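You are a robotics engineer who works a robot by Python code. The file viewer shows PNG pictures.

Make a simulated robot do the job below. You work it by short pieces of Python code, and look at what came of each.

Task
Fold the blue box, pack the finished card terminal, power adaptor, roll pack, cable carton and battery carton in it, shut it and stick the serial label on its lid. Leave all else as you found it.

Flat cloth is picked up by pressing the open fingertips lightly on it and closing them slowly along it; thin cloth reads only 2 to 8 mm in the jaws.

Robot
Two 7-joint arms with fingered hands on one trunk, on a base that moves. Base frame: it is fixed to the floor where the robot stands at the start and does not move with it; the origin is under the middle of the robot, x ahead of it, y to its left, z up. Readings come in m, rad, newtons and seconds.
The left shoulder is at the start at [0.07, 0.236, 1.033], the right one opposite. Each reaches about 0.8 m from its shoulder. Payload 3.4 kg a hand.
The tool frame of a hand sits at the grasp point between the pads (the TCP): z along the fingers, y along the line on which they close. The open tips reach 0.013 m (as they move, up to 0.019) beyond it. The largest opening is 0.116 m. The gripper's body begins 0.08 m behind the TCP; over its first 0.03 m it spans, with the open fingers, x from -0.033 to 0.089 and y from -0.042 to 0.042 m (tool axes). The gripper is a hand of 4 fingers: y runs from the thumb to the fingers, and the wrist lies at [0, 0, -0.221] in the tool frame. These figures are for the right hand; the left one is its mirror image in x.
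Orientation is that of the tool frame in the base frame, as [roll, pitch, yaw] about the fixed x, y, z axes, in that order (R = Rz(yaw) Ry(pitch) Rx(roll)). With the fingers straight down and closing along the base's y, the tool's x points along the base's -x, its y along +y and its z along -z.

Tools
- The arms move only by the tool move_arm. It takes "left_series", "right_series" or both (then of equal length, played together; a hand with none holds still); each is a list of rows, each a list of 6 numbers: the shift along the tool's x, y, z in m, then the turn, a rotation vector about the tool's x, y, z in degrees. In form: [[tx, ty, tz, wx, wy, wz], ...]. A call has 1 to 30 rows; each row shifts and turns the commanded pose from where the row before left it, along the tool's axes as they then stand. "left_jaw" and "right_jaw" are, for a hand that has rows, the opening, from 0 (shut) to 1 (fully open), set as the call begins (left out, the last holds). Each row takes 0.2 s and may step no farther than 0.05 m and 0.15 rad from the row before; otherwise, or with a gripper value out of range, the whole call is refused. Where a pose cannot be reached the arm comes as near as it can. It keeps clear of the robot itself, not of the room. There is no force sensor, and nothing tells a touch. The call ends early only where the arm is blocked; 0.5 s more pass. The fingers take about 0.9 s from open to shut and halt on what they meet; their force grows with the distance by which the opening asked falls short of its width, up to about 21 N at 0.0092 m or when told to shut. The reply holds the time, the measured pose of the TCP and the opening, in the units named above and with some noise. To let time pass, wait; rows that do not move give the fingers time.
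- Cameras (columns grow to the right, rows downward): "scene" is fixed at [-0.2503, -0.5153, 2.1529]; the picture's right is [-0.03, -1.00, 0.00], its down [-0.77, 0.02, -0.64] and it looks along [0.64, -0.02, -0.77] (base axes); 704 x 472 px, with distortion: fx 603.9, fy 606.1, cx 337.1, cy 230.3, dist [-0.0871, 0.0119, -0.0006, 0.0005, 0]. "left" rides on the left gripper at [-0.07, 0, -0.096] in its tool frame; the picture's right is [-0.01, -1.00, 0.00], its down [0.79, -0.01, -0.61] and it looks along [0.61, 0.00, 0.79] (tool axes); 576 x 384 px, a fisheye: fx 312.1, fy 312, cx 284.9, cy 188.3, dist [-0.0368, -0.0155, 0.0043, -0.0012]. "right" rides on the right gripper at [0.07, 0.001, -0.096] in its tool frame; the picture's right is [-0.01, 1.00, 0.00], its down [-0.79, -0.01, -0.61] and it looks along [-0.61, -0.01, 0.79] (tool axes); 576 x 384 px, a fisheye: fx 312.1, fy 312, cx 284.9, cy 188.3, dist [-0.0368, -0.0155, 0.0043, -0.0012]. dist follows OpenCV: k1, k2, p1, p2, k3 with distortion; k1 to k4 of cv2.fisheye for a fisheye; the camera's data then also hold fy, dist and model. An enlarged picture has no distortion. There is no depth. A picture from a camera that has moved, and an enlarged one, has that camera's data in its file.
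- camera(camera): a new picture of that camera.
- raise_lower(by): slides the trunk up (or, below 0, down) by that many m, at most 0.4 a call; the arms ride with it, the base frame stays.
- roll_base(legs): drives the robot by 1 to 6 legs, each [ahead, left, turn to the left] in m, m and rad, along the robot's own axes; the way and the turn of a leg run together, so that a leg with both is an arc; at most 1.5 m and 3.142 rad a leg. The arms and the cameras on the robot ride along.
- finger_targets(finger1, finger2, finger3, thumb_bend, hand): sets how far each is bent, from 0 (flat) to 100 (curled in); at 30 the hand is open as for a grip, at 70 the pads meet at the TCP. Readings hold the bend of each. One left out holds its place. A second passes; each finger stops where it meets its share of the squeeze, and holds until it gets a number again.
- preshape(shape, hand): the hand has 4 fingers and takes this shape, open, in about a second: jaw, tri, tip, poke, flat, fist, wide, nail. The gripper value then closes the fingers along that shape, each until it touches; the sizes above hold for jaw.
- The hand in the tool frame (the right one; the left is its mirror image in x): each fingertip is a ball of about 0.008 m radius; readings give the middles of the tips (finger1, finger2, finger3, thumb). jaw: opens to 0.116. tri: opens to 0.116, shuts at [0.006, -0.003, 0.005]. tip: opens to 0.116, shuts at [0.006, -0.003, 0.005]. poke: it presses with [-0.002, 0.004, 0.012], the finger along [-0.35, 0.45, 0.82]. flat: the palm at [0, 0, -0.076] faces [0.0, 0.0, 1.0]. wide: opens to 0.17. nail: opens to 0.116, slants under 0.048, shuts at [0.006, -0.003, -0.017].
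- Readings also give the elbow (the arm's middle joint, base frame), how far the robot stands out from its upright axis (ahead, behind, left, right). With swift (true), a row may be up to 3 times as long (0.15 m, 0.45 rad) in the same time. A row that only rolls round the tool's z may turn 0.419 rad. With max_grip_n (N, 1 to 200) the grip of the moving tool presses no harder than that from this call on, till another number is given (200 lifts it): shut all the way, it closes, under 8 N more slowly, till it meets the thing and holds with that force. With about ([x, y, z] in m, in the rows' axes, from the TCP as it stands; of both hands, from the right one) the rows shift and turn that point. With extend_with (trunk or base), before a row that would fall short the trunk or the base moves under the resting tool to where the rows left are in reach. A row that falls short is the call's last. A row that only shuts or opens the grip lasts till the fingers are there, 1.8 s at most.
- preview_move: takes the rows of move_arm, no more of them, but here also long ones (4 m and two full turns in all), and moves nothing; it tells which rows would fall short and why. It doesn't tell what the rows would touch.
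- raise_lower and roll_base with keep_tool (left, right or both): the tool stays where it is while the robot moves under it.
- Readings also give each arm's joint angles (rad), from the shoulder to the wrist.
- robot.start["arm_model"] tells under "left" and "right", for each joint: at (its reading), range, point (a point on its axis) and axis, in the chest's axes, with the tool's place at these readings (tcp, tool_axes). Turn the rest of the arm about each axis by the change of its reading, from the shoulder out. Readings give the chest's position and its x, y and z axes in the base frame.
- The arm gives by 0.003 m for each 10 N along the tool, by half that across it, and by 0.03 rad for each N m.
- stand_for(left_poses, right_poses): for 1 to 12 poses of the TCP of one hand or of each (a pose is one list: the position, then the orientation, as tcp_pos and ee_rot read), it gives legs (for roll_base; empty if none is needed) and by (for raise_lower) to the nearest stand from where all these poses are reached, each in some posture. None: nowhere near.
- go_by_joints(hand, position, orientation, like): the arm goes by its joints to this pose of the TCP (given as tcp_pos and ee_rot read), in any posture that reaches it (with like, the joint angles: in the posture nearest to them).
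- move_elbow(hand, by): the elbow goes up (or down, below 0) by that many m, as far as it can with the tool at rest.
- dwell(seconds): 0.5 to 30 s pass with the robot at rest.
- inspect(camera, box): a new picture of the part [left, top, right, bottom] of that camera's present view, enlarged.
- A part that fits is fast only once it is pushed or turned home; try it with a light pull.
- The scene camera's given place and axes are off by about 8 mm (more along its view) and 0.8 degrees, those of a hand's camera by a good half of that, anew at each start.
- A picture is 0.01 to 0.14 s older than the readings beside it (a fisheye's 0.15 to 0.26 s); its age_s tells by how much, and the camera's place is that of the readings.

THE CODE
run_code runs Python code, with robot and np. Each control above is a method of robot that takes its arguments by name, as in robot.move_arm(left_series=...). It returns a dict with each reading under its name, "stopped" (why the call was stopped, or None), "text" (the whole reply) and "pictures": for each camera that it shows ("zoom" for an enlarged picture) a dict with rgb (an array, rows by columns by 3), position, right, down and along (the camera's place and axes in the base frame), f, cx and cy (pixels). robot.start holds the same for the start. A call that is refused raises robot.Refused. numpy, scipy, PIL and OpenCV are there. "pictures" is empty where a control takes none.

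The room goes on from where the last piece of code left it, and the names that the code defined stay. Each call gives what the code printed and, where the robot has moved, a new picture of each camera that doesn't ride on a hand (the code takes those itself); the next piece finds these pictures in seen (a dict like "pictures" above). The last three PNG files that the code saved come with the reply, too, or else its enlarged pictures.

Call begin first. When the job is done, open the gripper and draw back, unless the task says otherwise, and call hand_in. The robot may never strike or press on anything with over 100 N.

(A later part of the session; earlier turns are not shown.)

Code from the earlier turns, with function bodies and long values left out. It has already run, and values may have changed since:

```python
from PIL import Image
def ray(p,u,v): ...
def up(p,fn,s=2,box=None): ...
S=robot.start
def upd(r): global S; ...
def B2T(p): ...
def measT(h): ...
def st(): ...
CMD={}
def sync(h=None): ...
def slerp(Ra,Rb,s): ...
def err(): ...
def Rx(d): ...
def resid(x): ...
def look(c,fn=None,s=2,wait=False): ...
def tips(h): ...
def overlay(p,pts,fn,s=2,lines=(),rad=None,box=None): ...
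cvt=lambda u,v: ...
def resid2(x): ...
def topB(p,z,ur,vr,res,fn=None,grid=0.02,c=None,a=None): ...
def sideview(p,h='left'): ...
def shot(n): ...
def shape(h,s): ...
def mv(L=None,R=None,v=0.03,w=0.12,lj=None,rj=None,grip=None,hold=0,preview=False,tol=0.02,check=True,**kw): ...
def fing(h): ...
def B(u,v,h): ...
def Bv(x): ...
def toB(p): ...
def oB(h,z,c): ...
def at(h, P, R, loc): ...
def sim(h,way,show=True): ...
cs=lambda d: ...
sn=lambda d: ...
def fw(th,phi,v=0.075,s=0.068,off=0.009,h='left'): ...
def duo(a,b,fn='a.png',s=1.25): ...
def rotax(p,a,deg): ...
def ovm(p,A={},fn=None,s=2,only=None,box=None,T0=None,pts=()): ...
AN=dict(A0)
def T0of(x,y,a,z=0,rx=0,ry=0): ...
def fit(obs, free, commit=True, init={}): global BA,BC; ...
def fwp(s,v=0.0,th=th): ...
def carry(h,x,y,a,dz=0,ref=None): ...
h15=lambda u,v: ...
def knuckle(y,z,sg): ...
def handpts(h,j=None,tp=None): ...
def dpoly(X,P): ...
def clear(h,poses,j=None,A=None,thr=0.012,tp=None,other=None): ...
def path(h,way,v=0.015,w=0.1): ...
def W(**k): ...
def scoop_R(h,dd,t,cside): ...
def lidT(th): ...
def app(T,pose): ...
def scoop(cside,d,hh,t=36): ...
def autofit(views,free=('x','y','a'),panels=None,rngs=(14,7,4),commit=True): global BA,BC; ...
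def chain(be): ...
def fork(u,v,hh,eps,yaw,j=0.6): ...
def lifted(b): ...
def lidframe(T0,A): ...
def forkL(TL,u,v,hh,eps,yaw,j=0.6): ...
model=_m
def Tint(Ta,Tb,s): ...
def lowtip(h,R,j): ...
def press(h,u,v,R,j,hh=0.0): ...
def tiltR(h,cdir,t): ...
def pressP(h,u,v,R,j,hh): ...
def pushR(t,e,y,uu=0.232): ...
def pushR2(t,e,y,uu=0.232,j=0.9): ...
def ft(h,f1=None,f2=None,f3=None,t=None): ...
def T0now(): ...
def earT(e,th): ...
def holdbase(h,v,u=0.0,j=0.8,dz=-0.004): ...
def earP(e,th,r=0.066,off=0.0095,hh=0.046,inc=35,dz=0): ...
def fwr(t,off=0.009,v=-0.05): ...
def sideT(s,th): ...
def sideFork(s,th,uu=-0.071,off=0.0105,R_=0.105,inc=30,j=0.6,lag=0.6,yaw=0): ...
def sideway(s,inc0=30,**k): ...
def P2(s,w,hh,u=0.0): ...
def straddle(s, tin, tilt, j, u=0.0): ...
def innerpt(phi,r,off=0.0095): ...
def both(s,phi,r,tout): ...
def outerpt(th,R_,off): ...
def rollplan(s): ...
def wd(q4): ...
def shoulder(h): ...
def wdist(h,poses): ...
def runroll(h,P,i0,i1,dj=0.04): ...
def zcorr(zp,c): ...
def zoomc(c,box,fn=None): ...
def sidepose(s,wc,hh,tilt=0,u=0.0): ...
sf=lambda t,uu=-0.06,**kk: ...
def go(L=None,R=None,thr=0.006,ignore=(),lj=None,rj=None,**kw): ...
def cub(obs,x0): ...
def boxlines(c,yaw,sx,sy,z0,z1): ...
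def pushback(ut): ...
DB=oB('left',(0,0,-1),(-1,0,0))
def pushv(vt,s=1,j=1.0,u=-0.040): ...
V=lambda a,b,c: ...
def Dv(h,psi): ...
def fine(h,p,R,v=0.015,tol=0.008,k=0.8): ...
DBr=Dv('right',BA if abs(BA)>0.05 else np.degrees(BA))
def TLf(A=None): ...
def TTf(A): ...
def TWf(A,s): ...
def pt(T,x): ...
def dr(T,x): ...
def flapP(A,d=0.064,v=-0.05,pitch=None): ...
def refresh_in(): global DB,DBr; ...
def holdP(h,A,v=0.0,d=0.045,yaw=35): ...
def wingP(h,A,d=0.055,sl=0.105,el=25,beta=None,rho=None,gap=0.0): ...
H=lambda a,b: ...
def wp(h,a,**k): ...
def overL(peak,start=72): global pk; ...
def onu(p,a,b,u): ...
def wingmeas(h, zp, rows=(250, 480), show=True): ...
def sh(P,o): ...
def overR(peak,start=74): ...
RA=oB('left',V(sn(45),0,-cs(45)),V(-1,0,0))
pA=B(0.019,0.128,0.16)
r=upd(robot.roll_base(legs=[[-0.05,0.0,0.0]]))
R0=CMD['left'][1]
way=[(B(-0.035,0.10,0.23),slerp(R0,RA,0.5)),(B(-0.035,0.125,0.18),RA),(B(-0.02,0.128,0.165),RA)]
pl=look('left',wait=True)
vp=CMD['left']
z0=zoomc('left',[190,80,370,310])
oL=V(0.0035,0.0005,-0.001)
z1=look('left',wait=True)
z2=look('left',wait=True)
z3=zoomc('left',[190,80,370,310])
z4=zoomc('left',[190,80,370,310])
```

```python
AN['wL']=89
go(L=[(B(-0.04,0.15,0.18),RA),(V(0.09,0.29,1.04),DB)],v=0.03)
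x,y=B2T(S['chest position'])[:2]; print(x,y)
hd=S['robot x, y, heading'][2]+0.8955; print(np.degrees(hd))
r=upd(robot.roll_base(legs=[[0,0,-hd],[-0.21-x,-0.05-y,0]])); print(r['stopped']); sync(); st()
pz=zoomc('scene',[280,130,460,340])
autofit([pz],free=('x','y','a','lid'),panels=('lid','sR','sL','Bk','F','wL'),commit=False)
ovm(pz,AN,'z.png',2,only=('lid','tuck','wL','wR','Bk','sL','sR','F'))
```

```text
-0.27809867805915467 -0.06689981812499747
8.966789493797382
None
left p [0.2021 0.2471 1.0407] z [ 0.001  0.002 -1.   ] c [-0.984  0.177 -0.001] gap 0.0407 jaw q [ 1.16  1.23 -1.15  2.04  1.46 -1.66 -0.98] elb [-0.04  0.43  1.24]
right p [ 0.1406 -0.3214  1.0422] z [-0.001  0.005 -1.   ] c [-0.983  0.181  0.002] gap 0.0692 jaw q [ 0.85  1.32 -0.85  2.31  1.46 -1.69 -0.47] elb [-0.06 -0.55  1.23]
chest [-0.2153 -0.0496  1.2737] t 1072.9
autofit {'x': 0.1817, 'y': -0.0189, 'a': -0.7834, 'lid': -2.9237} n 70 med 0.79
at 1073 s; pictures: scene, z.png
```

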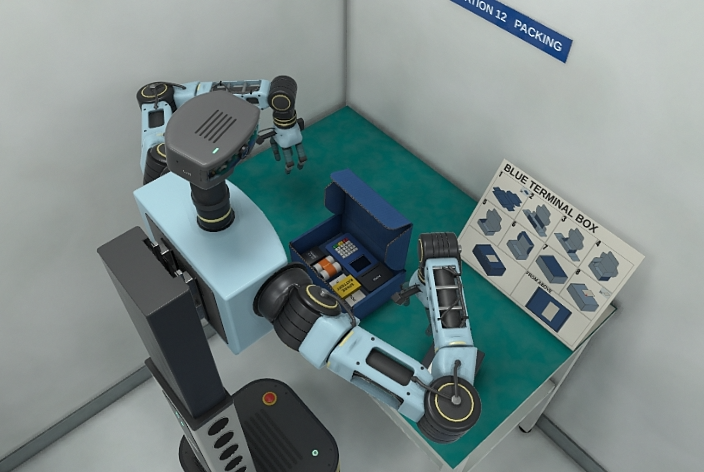

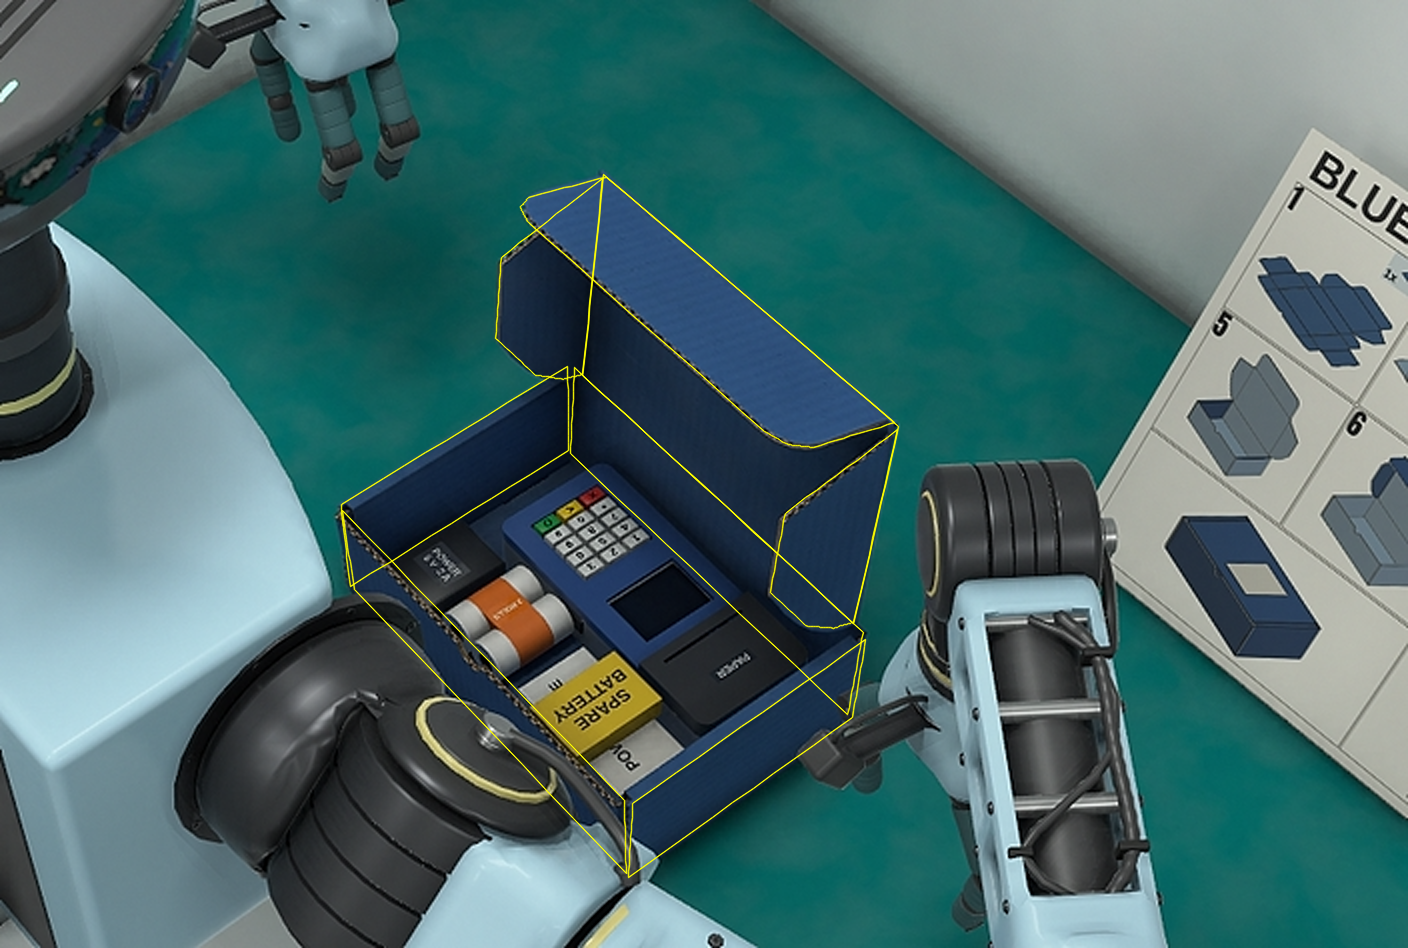

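```python
BC=np.array([0.1812,-0.019]); BA=-1.0; AN['lid']=-2.8; AN['F']=86.5; refresh_in()
def LA(th,tuck=None,Bk=None):
    Bk=np.interp(th,[70,90],[89.5,88]) if Bk is None else Bk
    return W(Bk=Bk,lid=180-th-Bk,tuck=AN['tuck'] if tuck is None else tuck)
def touch(h,P,n,R,x=0.019):
    # P: point on outer surface, n: push direction
    p,_=at(h,P-n*0.008,R,(x,0,0.004)); return (p-n*0.0065*abs(n@R[:,1]),R)
def lidP(th,s=0.132,v=0.07,roll=18,pitch=None,h='left'):
    T=TLf(LA(th)); sg=1 if h=='left' else -1
    if pitch is None: pitch=np.interp(th,[0,40,95,110],[12,3,-17,-28])
    R=oB(h,V(sn(pitch)*cs(roll),-sg*sn(roll),-cs(pitch)*cs(roll)),V(-1,0,0))
    return touch(h,pt(T,(0.167+s,v,-0.002)),dr(T,(0,0,1)),R)
def flapQ(th,ph,d=0.052,v=-0.035,roll=15,pitch=15):
    T=TTf(LA(th,ph))
    R=oB('right',V(sn(pitch)*cs(roll),sn(roll),-cs(pitch)*cs(roll)),V(-1,0,0))
    return touch('right',pt(T,(0.332+d,v,-0.002)),dr(T,(0,0,1)),R,x=-0.019)
ths=list(range(100,-1,-5)); PP=[lidP(t) for t in ths]
wayL=[(V(0.30,0.24,1.08),DB),(PP[0][0]+V(0.015,0.10,0.02),PP[0][1]),PP[0]]
print(wdist('left',path('left',wayL+PP))); sim('left',wayL); sim('left',wayL+PP)
clear('left',path('left',wayL),j=0,thr=0.02)
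for t in (95,80,60,40,20,0): print(t,end=' '); clear('left',[lidP(t)],j=0,A=LA(t,90),thr=0.015)
seq=[(35,66),(35,74),(35,85),(35,95),(34,106),(28,107),(23,105)]
QQ=[flapQ(*a) for a in seq]
wayR=[(V(0.08,-0.22,1.0),DBr),(QQ[0][0]+V(-0.025,-0.03,0.0),QQ[0][1])]+QQ
print(wdist('right',path('right',wayR))); sim('right',wayR)
for a,q in zip(seq,QQ): print(a,toB(q[0]),toB(model(LA(*a))['tuck'][3]),end=' '); clear('right',[q],j=0,A=LA(*a),thr=0.03,other=(*lidP(a[0]),0.0))
```

```text
(np.float64(0.305), np.float64(0.563))
left q [ 1.41  0.28 -1.39  0.8   1.81 -1.71 -1.11] err 0.0 elb [0.12 0.24 1.24] wrist [0.4  0.11 1.23] maxY 0.427
left q [ 1.04  0.99 -1.55  2.24  0.97 -1.07 -0.24] err 0.0 elb [0.   0.4  1.19] wrist [0.11 0.12 1.13] maxY 0.427
left near: {'lid': (0.0126, 'tip0', 21), 'wL': (0.0181, 'tip3', 18), 'tuck': (0.0182, 'link0', 21)}
95 left near: {'lid': (0.0006, 'tip0', 0), 'tuck': (0.0046, 'link0', 0), 'wL': (0.0078, 'knu3', 0)}
80 left near: {'lid': (0.0004, 'tip3', 0), 'tuck': (0.0105, 'link0', 0), 'wL': (0.0104, 'knu3', 0)}
60 left near: {'lid': (0.0, 'tip3', 0), 'wL': (0.0141, 'knu3', 0)}
40 left near: {'lid': (-0.0003, 'tip3', 0)}
20 left near: {'lid': (-0.0005, 'tip3', 0)}
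0 left near: {'lid': (-0.0006, 'tip3', 0)}
(np.float64(0.211), np.float64(0.287))
right q [ 1.07  0.58 -1.76  2.31  0.64 -1.34  0.32] err 0.0503 elb [ 0.07 -0.41  1.15] wrist [ 0.02 -0.11  1.12] maxY -0.108
(35, 66) [-0.1183 -0.0348  0.1569] [-0.117  -0.097   0.1334] right near: {'tuck': (-0.0005, 'tip2', 0)}
(35, 74) [-0.1154 -0.0348  0.1499] [-0.1106 -0.097   0.1243] right near: {'tuck': (-0.0004, 'tip2', 0)}
(35, 85) [-0.1098 -0.0348  0.1411] [-0.0999 -0.097   0.1134] right near: {'tuck': (-0.0002, 'tip2', 0)}
(35, 95) [-0.1033 -0.0348  0.1342] [-0.0885 -0.097   0.1054] right near: {'tuck': (-0.0001, 'tip2', 0)}
(34, 106) [-0.0956 -0.0348  0.1252] [-0.0748 -0.097   0.0962] right near: {'lid': (0.0244, 'knu1', 0), 'tuck': (0.0002, 'tip2', 0)}
(28, 107) [-0.0984 -0.0348  0.1075] [-0.0742 -0.097   0.0789] right near: {'F': (0.0199, 'tip2', 0), 'lid': (0.0185, 'knu1', 0), 'tuck': (0.0003, 'tip2', 0)}
(23, 105) [-0.102  -0.0348  0.0936] [-0.0763 -0.097   0.0652] right near: {'F': (0.0059, 'tip2', 0), 'lid': (0.016, 'knu1', 0), 'tuck': (0.0004, 'tip2', 0)}
at 1073 s; pictures: none, as the robot has not moved
```

```python
go(L=wayL,v=0.025,lj=0.0,tol=0.012); err()
e=measT('left')[0]-CMD['left'][0]; oL=-0.7*e; print(oL)
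mv(L=[sh(lidP(t),oL) for t in range(95,54,-5)],v=0.008,w=0.08,tol=0.009); err()
pz=zoomc('scene',[280,160,440,340]); ovm(pz,LA(55),'z0.png',2,only=('lid','tuck','wL','wR','Bk','sL','sR','F')); up(pz,'z.png',2)
```

```text
left err mm [ 2.1 -2.1 -0.1] deg [0.1  0.07 0.05]
right err mm [ 1.4 -0.5 -0.8] deg [ 0.2   0.14 -0.06]
[-0.0015  0.0015  0.0001]
left err mm [ 1.4 -2.2  0.9] deg [-0.1   0.19  0.04]
right err mm [ 0.3 -0.4 -0.7] deg [ 0.    0.   -0.06]
at 1081 s; pictures: scene, z0.png, z.png
```

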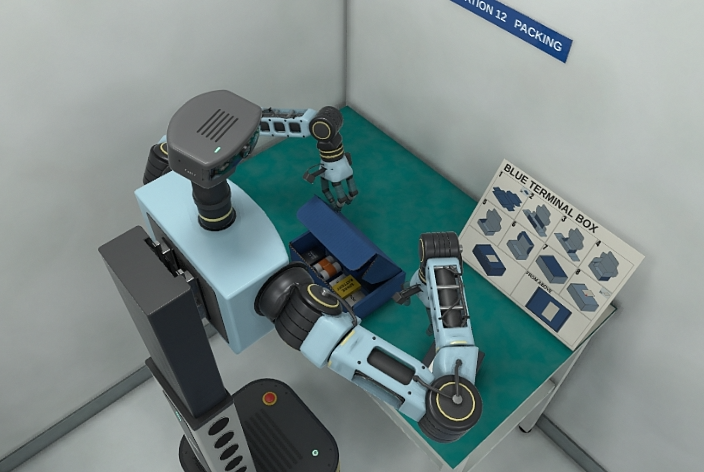

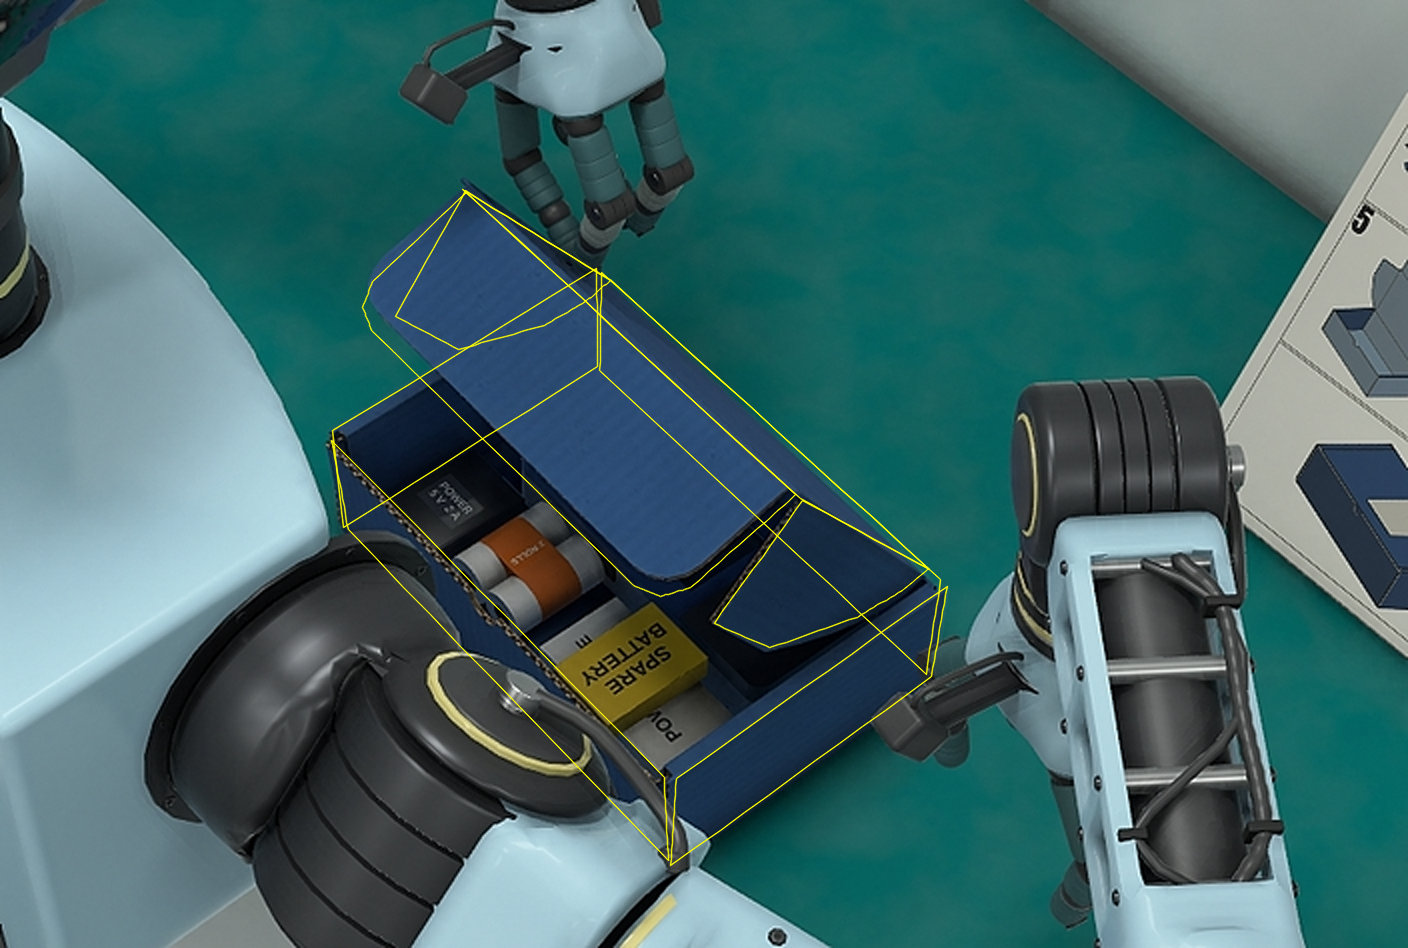

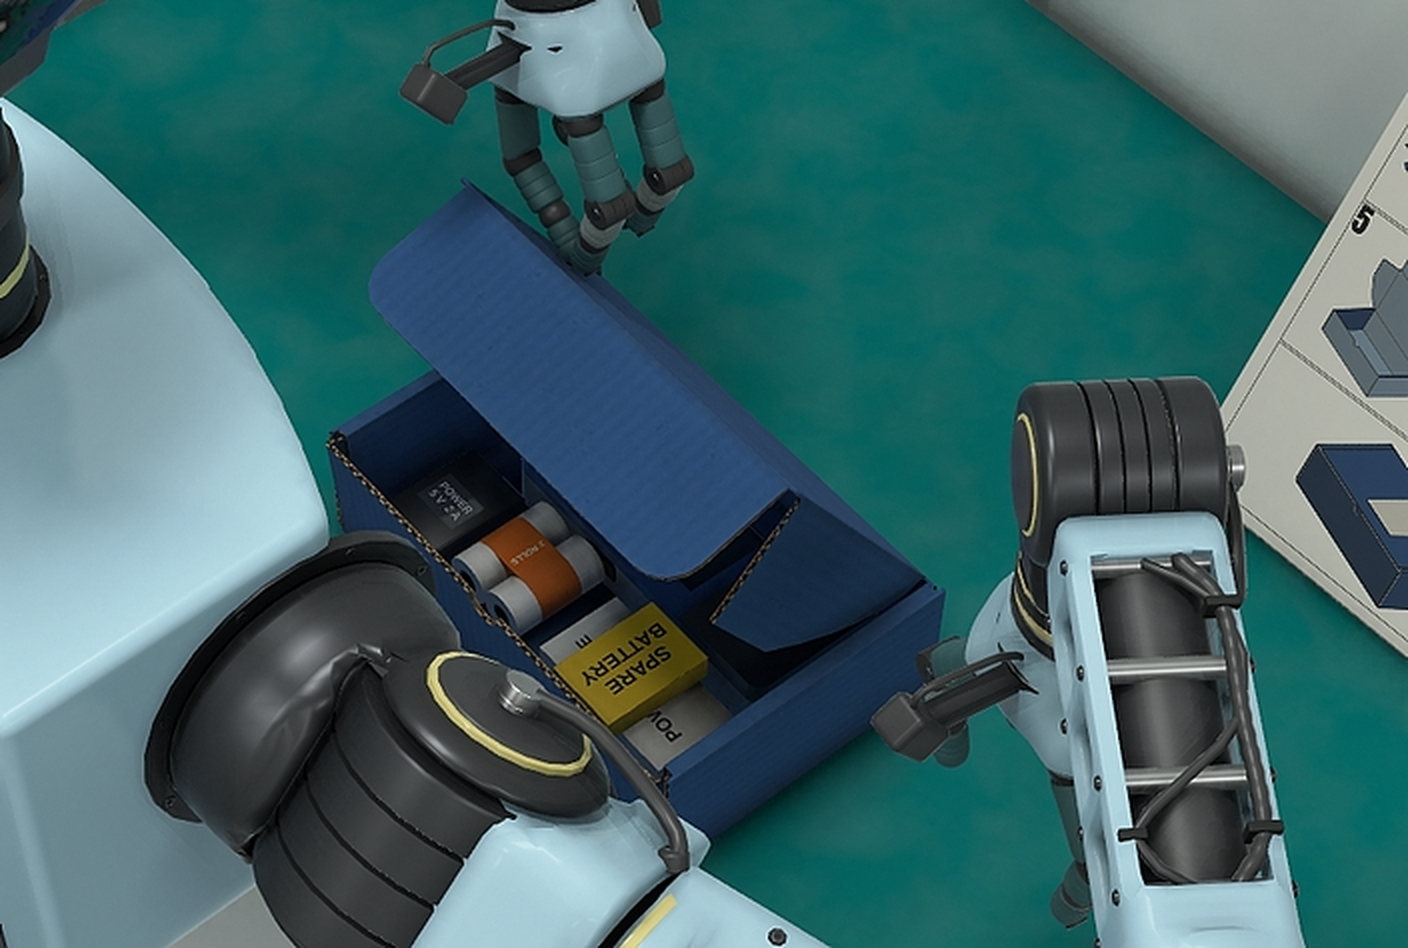

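```python
AN.update(Bk=89.5,lid=180-55-89.5)
Rs=oB('right',V(0,sn(35),-cs(35)),V(0,-1,0))
way=[(V(0.15,-0.27,1.02),slerp(CMD['right'][1],Rs,0.5)),(B(-0.035,-0.195,0.125),Rs)]
print(wdist('right',path('right',way))); sim('right',way); clear('right',path('right',way),j=1,thr=0.03)
go(R=way,v=0.03,rj=1.0)
pr=look('right',wait=True); ovm(pr,AN,'r.png',2,only=('lid','tuck','wL','wR','sR','F')); up(pr,'r0.png',2)
```

```text
(np.float64(0.27), np.float64(0.325))
right q [ 0.61  1.3  -1.03  2.15  1.64 -0.94 -2.49] err 0.0 elb [-0.08 -0.54  1.2 ] wrist [ 0.14 -0.34  1.13] maxY -0.322
right near: {}
at 1085 s; pictures: scene, r.png, r0.png
```

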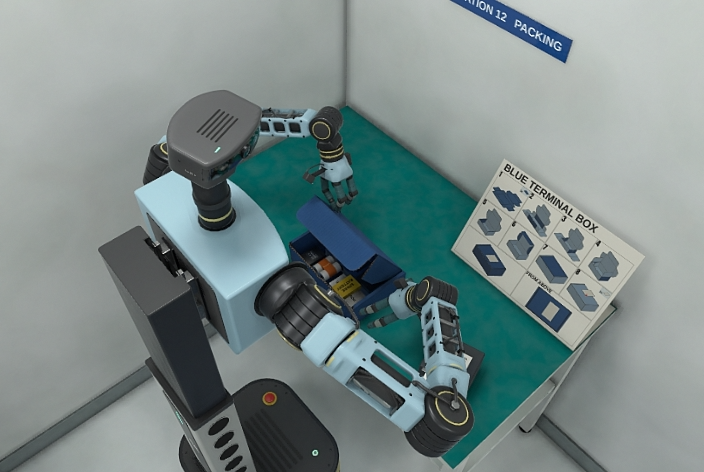

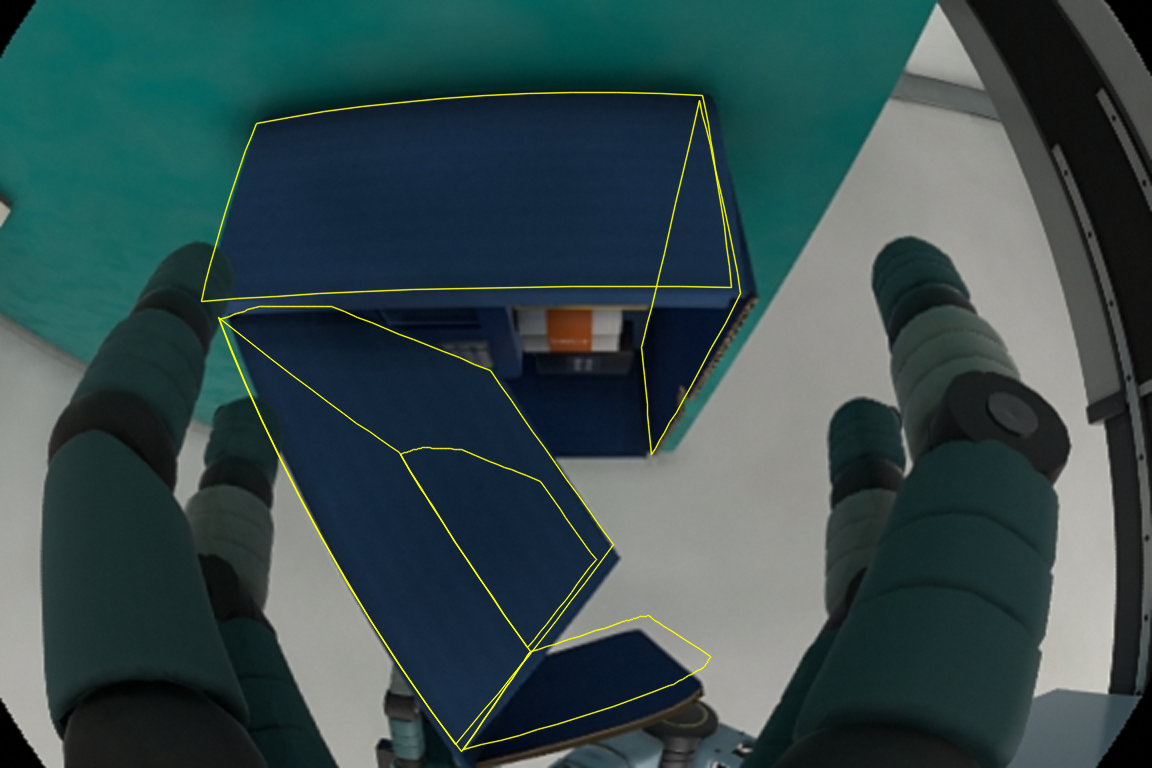

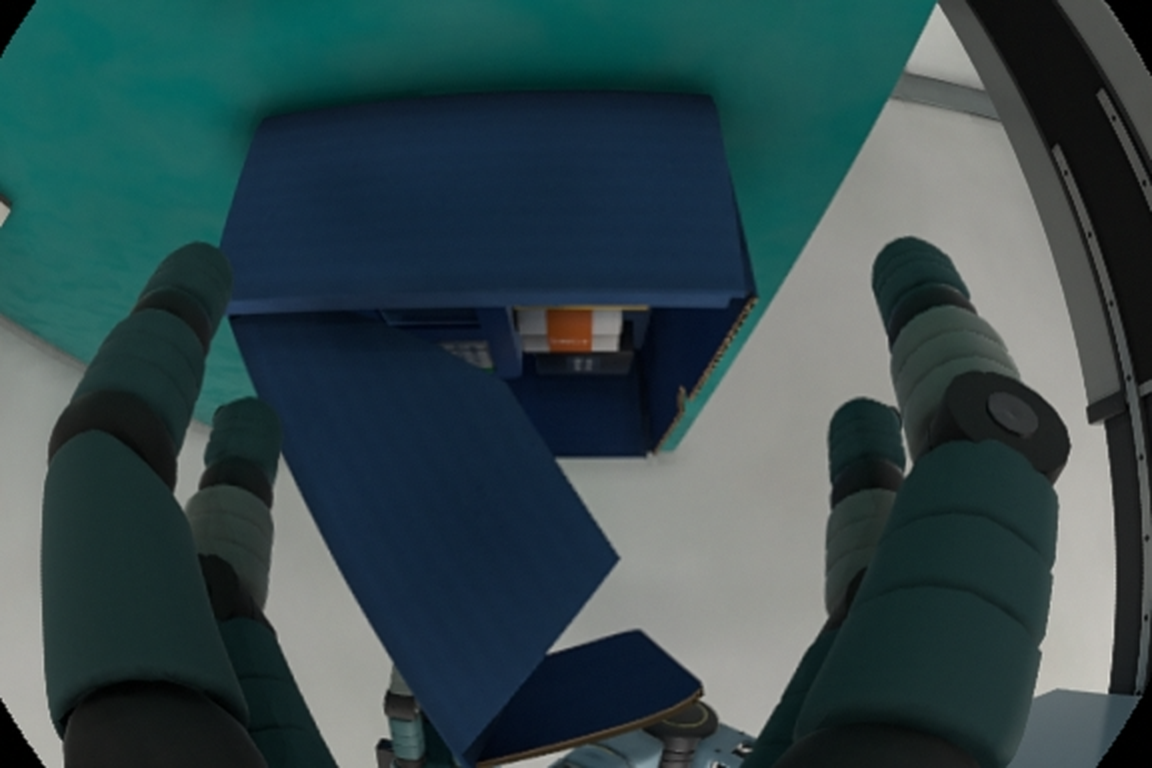

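```python
mv(L=[sh(lidP(t),oL) for t in (50,45,41,37)],v=0.006,w=0.08,tol=0.008); err()
AN.update(Bk=89.5,lid=180-37-89.5)
pr=look('right',wait=True); ovm(pr,AN,'r.png',2,only=('lid','tuck','wL','wR','sR','F'))
zr=zoomc('right',[190,120,430,360]); up(zr,'r0.png',2)
pz=zoomc('scene',[280,160,440,340]); up(pz,'z.png',1)
```

```text
left err mm [2.3 0.1 1.2] deg [-0.19  0.17  0.05]
right err mm [-0.6  0.1  0.5] deg [ 0.3   0.07 -0.31]
at 1087 s; pictures: scene, r.png, r0.png, z.png
```

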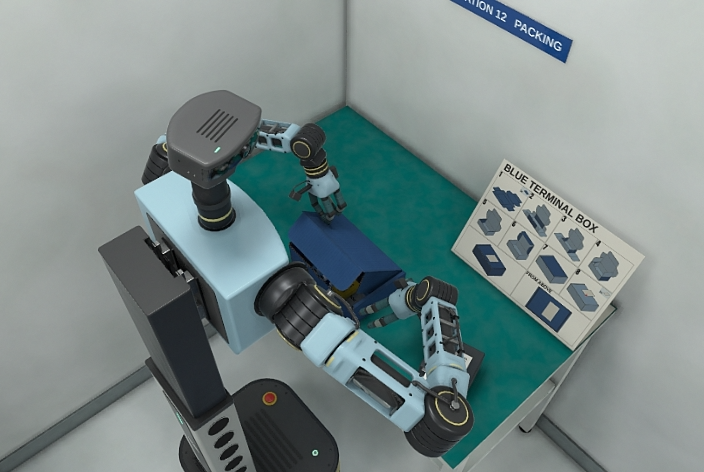

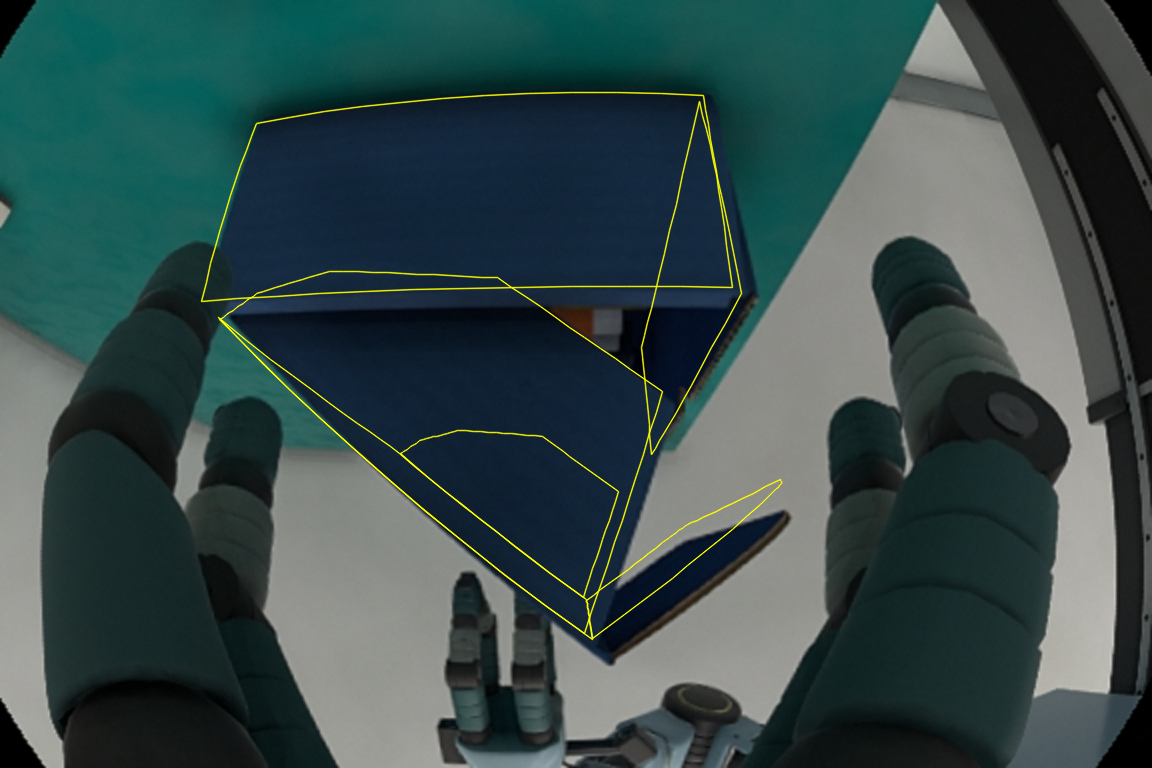

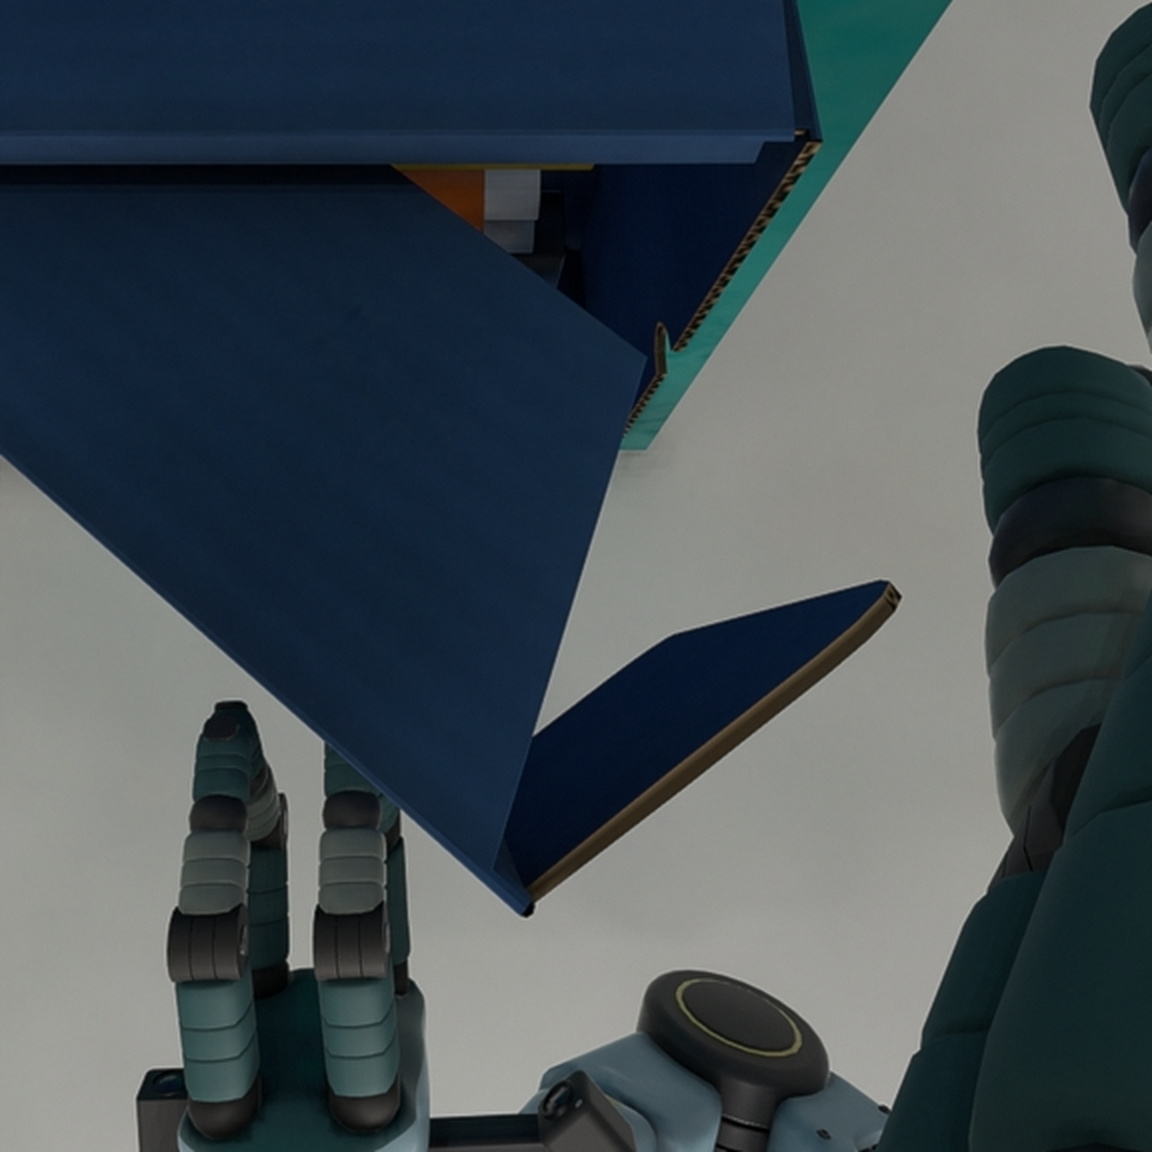

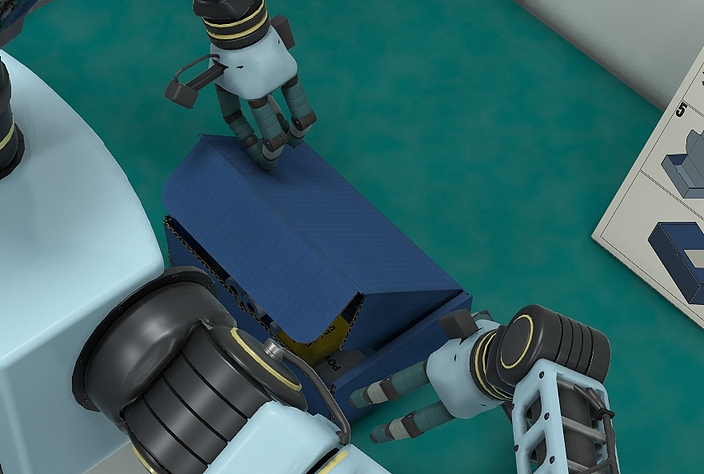

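```python
def onv(p,a,b,v):
    o,d=ray(p,a,b); n=Bv(V(0,1,0)); t=(B(0,v,0)-o)@n/(d@n); return toB(o+t*d)
K={}
for nm,(p_,a,b,v) in dict(crease=(zr,528,903,-0.119),tipR=(zr,893,588,-0.097),tipL=(zr,668,638,0.097),Ftop=(zr,815,146,-0.13),Fnotch=(zr,676,348,-0.012),wing4=(zr,647,358,-0.117),wing5=(zr,496,868,-0.122),hinge=(pr,231,315,-0.122),fb=(pr,712,97,-0.135),bb=(pr,262,117,-0.135)).items():
    K[nm]=onv(p_,*H(a,b),v); print(nm,K[nm])
d1=K['crease']-K['hinge']; d2=K['tipR']-K['crease']
print(np.hypot(d1[0],d1[2]),np.degrees(np.arctan2(d1[2],-d1[0])),np.hypot(d2[0],d2[2]),np.degrees(np.arctan2(d2[2],-d2[0])))
print([toB(x) for x in tips('left')])
```

```text
crease [-0.0509 -0.119   0.186 ]
tipR [-0.1114 -0.097   0.1433]
tipL [-0.1067  0.097   0.143 ]
Ftop [-0.0956 -0.13    0.0811]
Fnotch [-0.0946 -0.012   0.0795]
wing4 [-0.0708 -0.117   0.1104]
wing5 [-0.0466 -0.122   0.1814]
hinge [ 0.0809 -0.122   0.0793]
fb [-0.0899 -0.135   0.0015]
bb [ 0.0832 -0.135  -0.0018]
0.16956291551005137 38.996810008829236 0.074044792826593 -35.25600267875721
[array([-0.0118,  0.0654,  0.1716]), array([0.0264, 0.071 , 0.1733]), array([0.0263, 0.0811, 0.1709]), array([-0.0106,  0.0747,  0.1687])]
at 1087 s; pictures: none, as the robot has not moved
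```

```python
HG=np.array([0.081,0.0793]); LL=0.1696; LF=0.074
def prof(th,ph):
    C=HG+LL*np.array([-cs(th),sn(th)]); e=th-ph; t=np.array([-cs(e),sn(e)]); n=np.array([-sn(e),-cs(e)])
    return C,t,n   # n: push direction (into the box)
def flapQ(th,ph,d=0.047,v=-0.035,roll=8,pitch=5):
    C,t,n=prof(th,ph); P=C+t*d-n*0.0015
    R=oB('right',V(sn(pitch)*cs(roll),sn(roll),-cs(pitch)*cs(roll)),V(-1,0,0))
    return touch('right',B(P[0],v,P[1]),Bv(V(n[0],0,n[1])),R,x=-0.019)
for a in [(39,62),(39,74),(37,85),(35,95),(33,106),(26,106),(21,104)]:
    C,t,n=prof(*a); print(a,toB(flapQ(*a)[0]),(C+t*LF).round(4))
Q0=flapQ(39,62)
way=[(B(-0.035,-0.23,0.2),Rs),(V(0.15,-0.24,1.05),DBr),(V(0.11,-0.13,1.055),DBr),(Q0[0]+V(0,0,0.045),Q0[1]),Q0]
print(wdist('right',path('right',way))); sim('right',way); clear('right',path('right',way),j=0,thr=0.03,other=(*CMD['left'],0.0))
mv(R=way[:1],v=0.025,rj=0.0)
go(R=way[1:],v=0.025,tol=0.012); err()
pr=look('right','r.png',2,wait=True); pz=zoomc('scene',[280,160,440,340],'z.png')
```

```text
(39, 62) [-0.1174 -0.0353  0.1795] [-0.1189  0.1571]
(39, 74) [-0.1145 -0.0353  0.1698] [-0.1114  0.1436]
(37, 85) [-0.1127 -0.0353  0.1555] [-0.104   0.1264]
(35, 95) [-0.1093 -0.0353  0.1432] [-0.0949  0.1125]
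(33, 106) [-0.1036 -0.0353  0.1319] [-0.0829  0.1009]
(26, 106) [-0.1084 -0.0353  0.1114] [-0.0843  0.0808]
(21, 104) [-0.1119 -0.0353  0.0969] [-0.0864  0.0666]
(np.float64(0.265), np.float64(0.321))
right q [ 1.41  0.46 -1.65  2.33  1.24 -1.45  0.34] err 0.0 elb [ 0.11 -0.38  1.23] wrist [ 0.04 -0.08  1.22] maxY -0.083
right near: {'tuck': (0.0193, 'tip2', 40)}
left err mm [2.2 0.1 1. ] deg [-0.13  0.29 -0.  ]
right err mm [1.9 1.7 0.3] deg [-0.17  0.09 -0.05]
at 1095 s; pictures: scene, r.png, z.png
```

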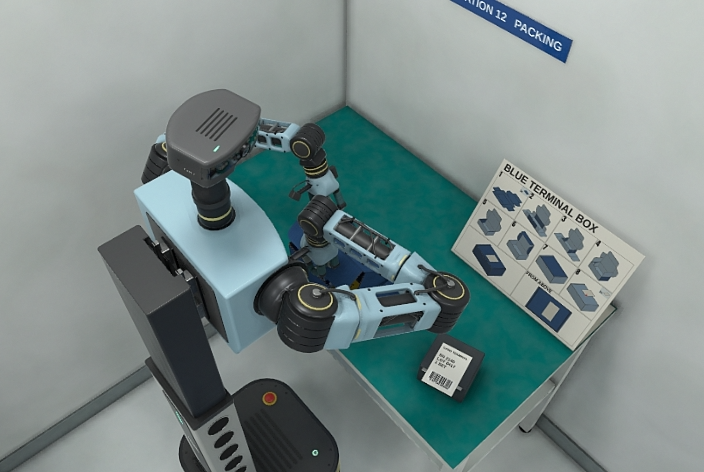

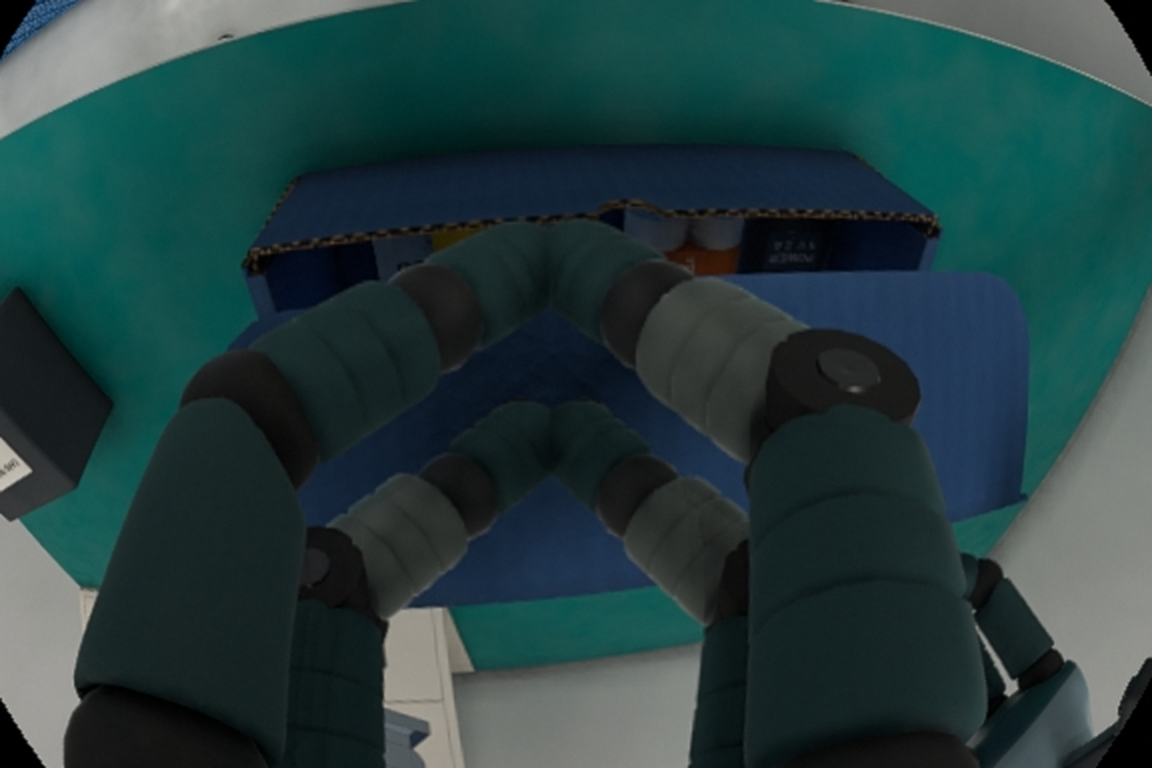

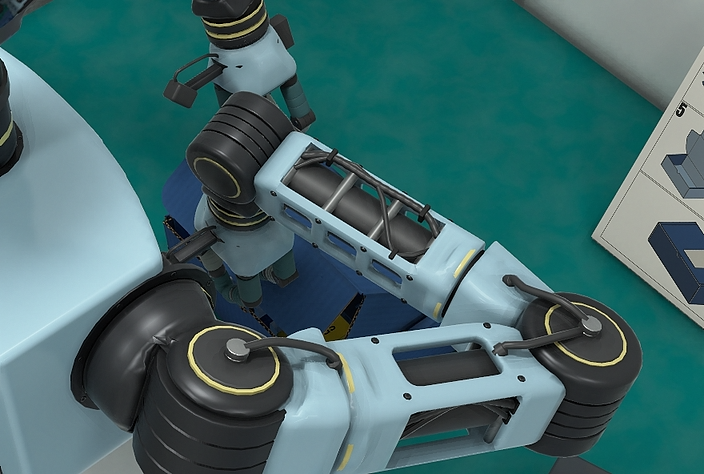

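```python
oR=V(-0.001,-0.001,0)
def both(seq,**k):
    mv(L=[sh(lidP(t-2),oL) for t,p in seq],R=[sh(flapQ(t,p),oR) for t,p in seq],v=0.005,w=0.08,tol=0.008,**k); err()
both([(39,74),(38,80),(37,86),(35,95),(34,101),(33,106),(31,106)])
pr=look('right',wait=True); pl=look('left','l.png',2)
def lines2(th,ph):
    C,t,n=prof(th,ph); T=C+t*LF
    return [(B(C[0],-0.119,C[1]),B(C[0],0.119,C[1])),(B(T[0],-0.097,T[1]),B(T[0],0.097,T[1])),(B(-0.095,-0.13,0.081),B(-0.095,0.13,0.081))]
overlay(pr,[],'r.png',2,lines2(31,106)); pz=zoomc('scene',[280,160,440,340],'z.png')
```

```text
left err mm [ 2.9 -0.7  0.2] deg [-0.05  0.54 -0.08]
right err mm [-0.7  0.4 -0.1] deg [-0.18 -0.02 -0.05]
at 1100 s; pictures: scene, l.png, r.png, z.png
```

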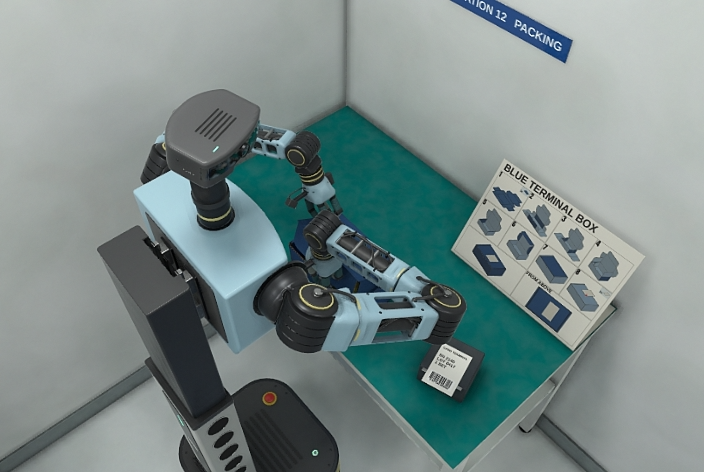

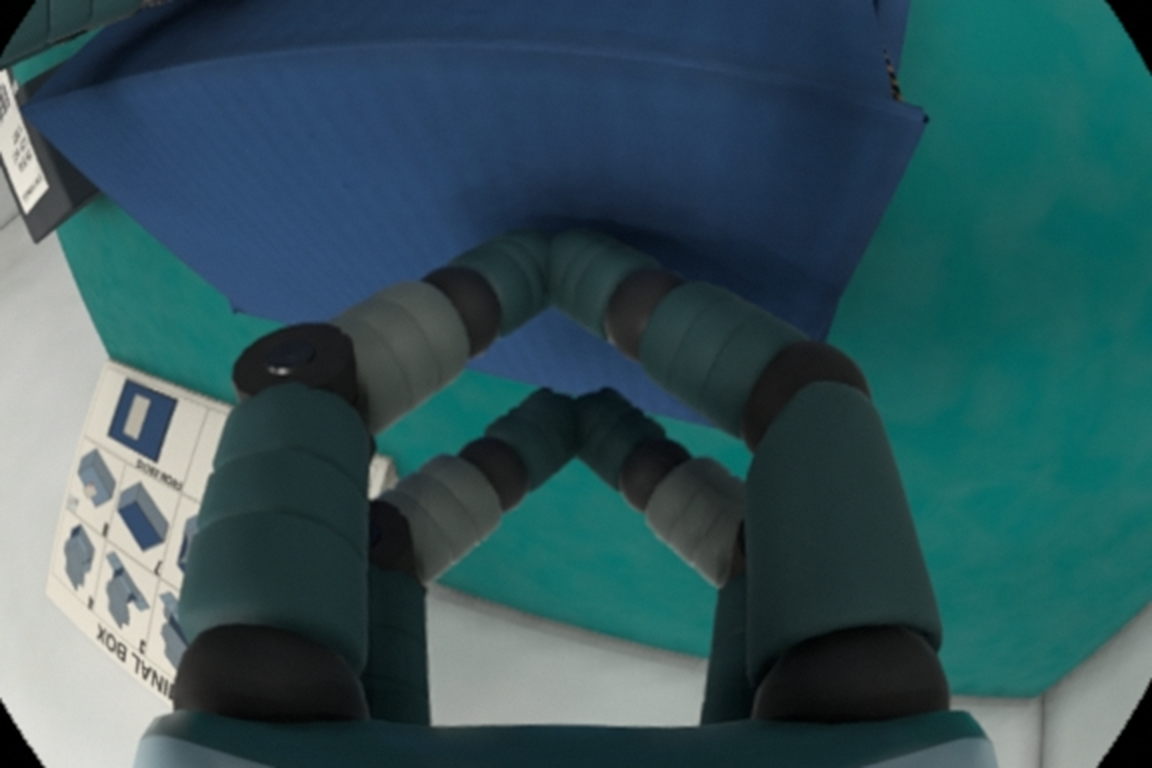

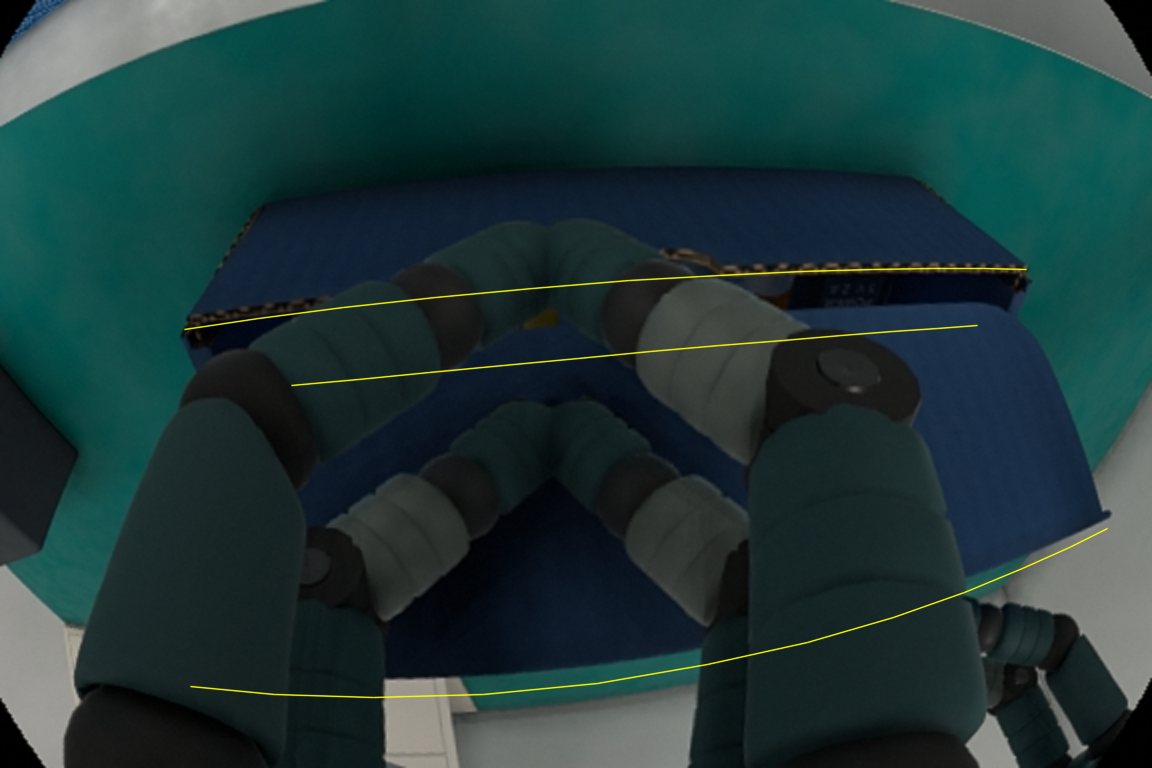

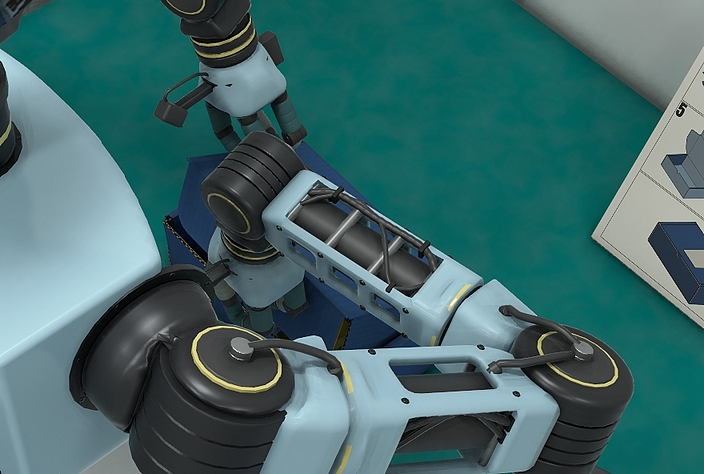

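```python
both([(29,107),(27,107),(25.5,106.5)])
pr=look('right',wait=True); overlay(pr,[],'r0.png',2,lines2(25.5,106.5))
both([(24,106),(22.5,105)])
pr=look('right',wait=True); overlay(pr,[],'r.png',2,lines2(22.5,105)); pz=zoomc('scene',[280,200,400,340],'z.png')
print([toB(x) for x in tips('right')])
```

```text
left err mm [1.4 0.9 1.7] deg [-0.09  0.16 -0.4 ]
right err mm [-0.8  0.2 -0.7] deg [-0.18 -0.02 -0.05]
left err mm [2.9 0.7 1.5] deg [-0.16 -0.03 -0.04]
right err mm [ 0.3 -0.2  1.8] deg [-0.24 -0.08  0.01]
[array([-0.1302, -0.0299,  0.0976]), array([-0.0919, -0.0298,  0.1014]), array([-0.0923, -0.0397,  0.1004]), array([-0.1301, -0.04  ,  0.0964])]
at 1103 s; pictures: scene, r0.png, r.png, z.png
```

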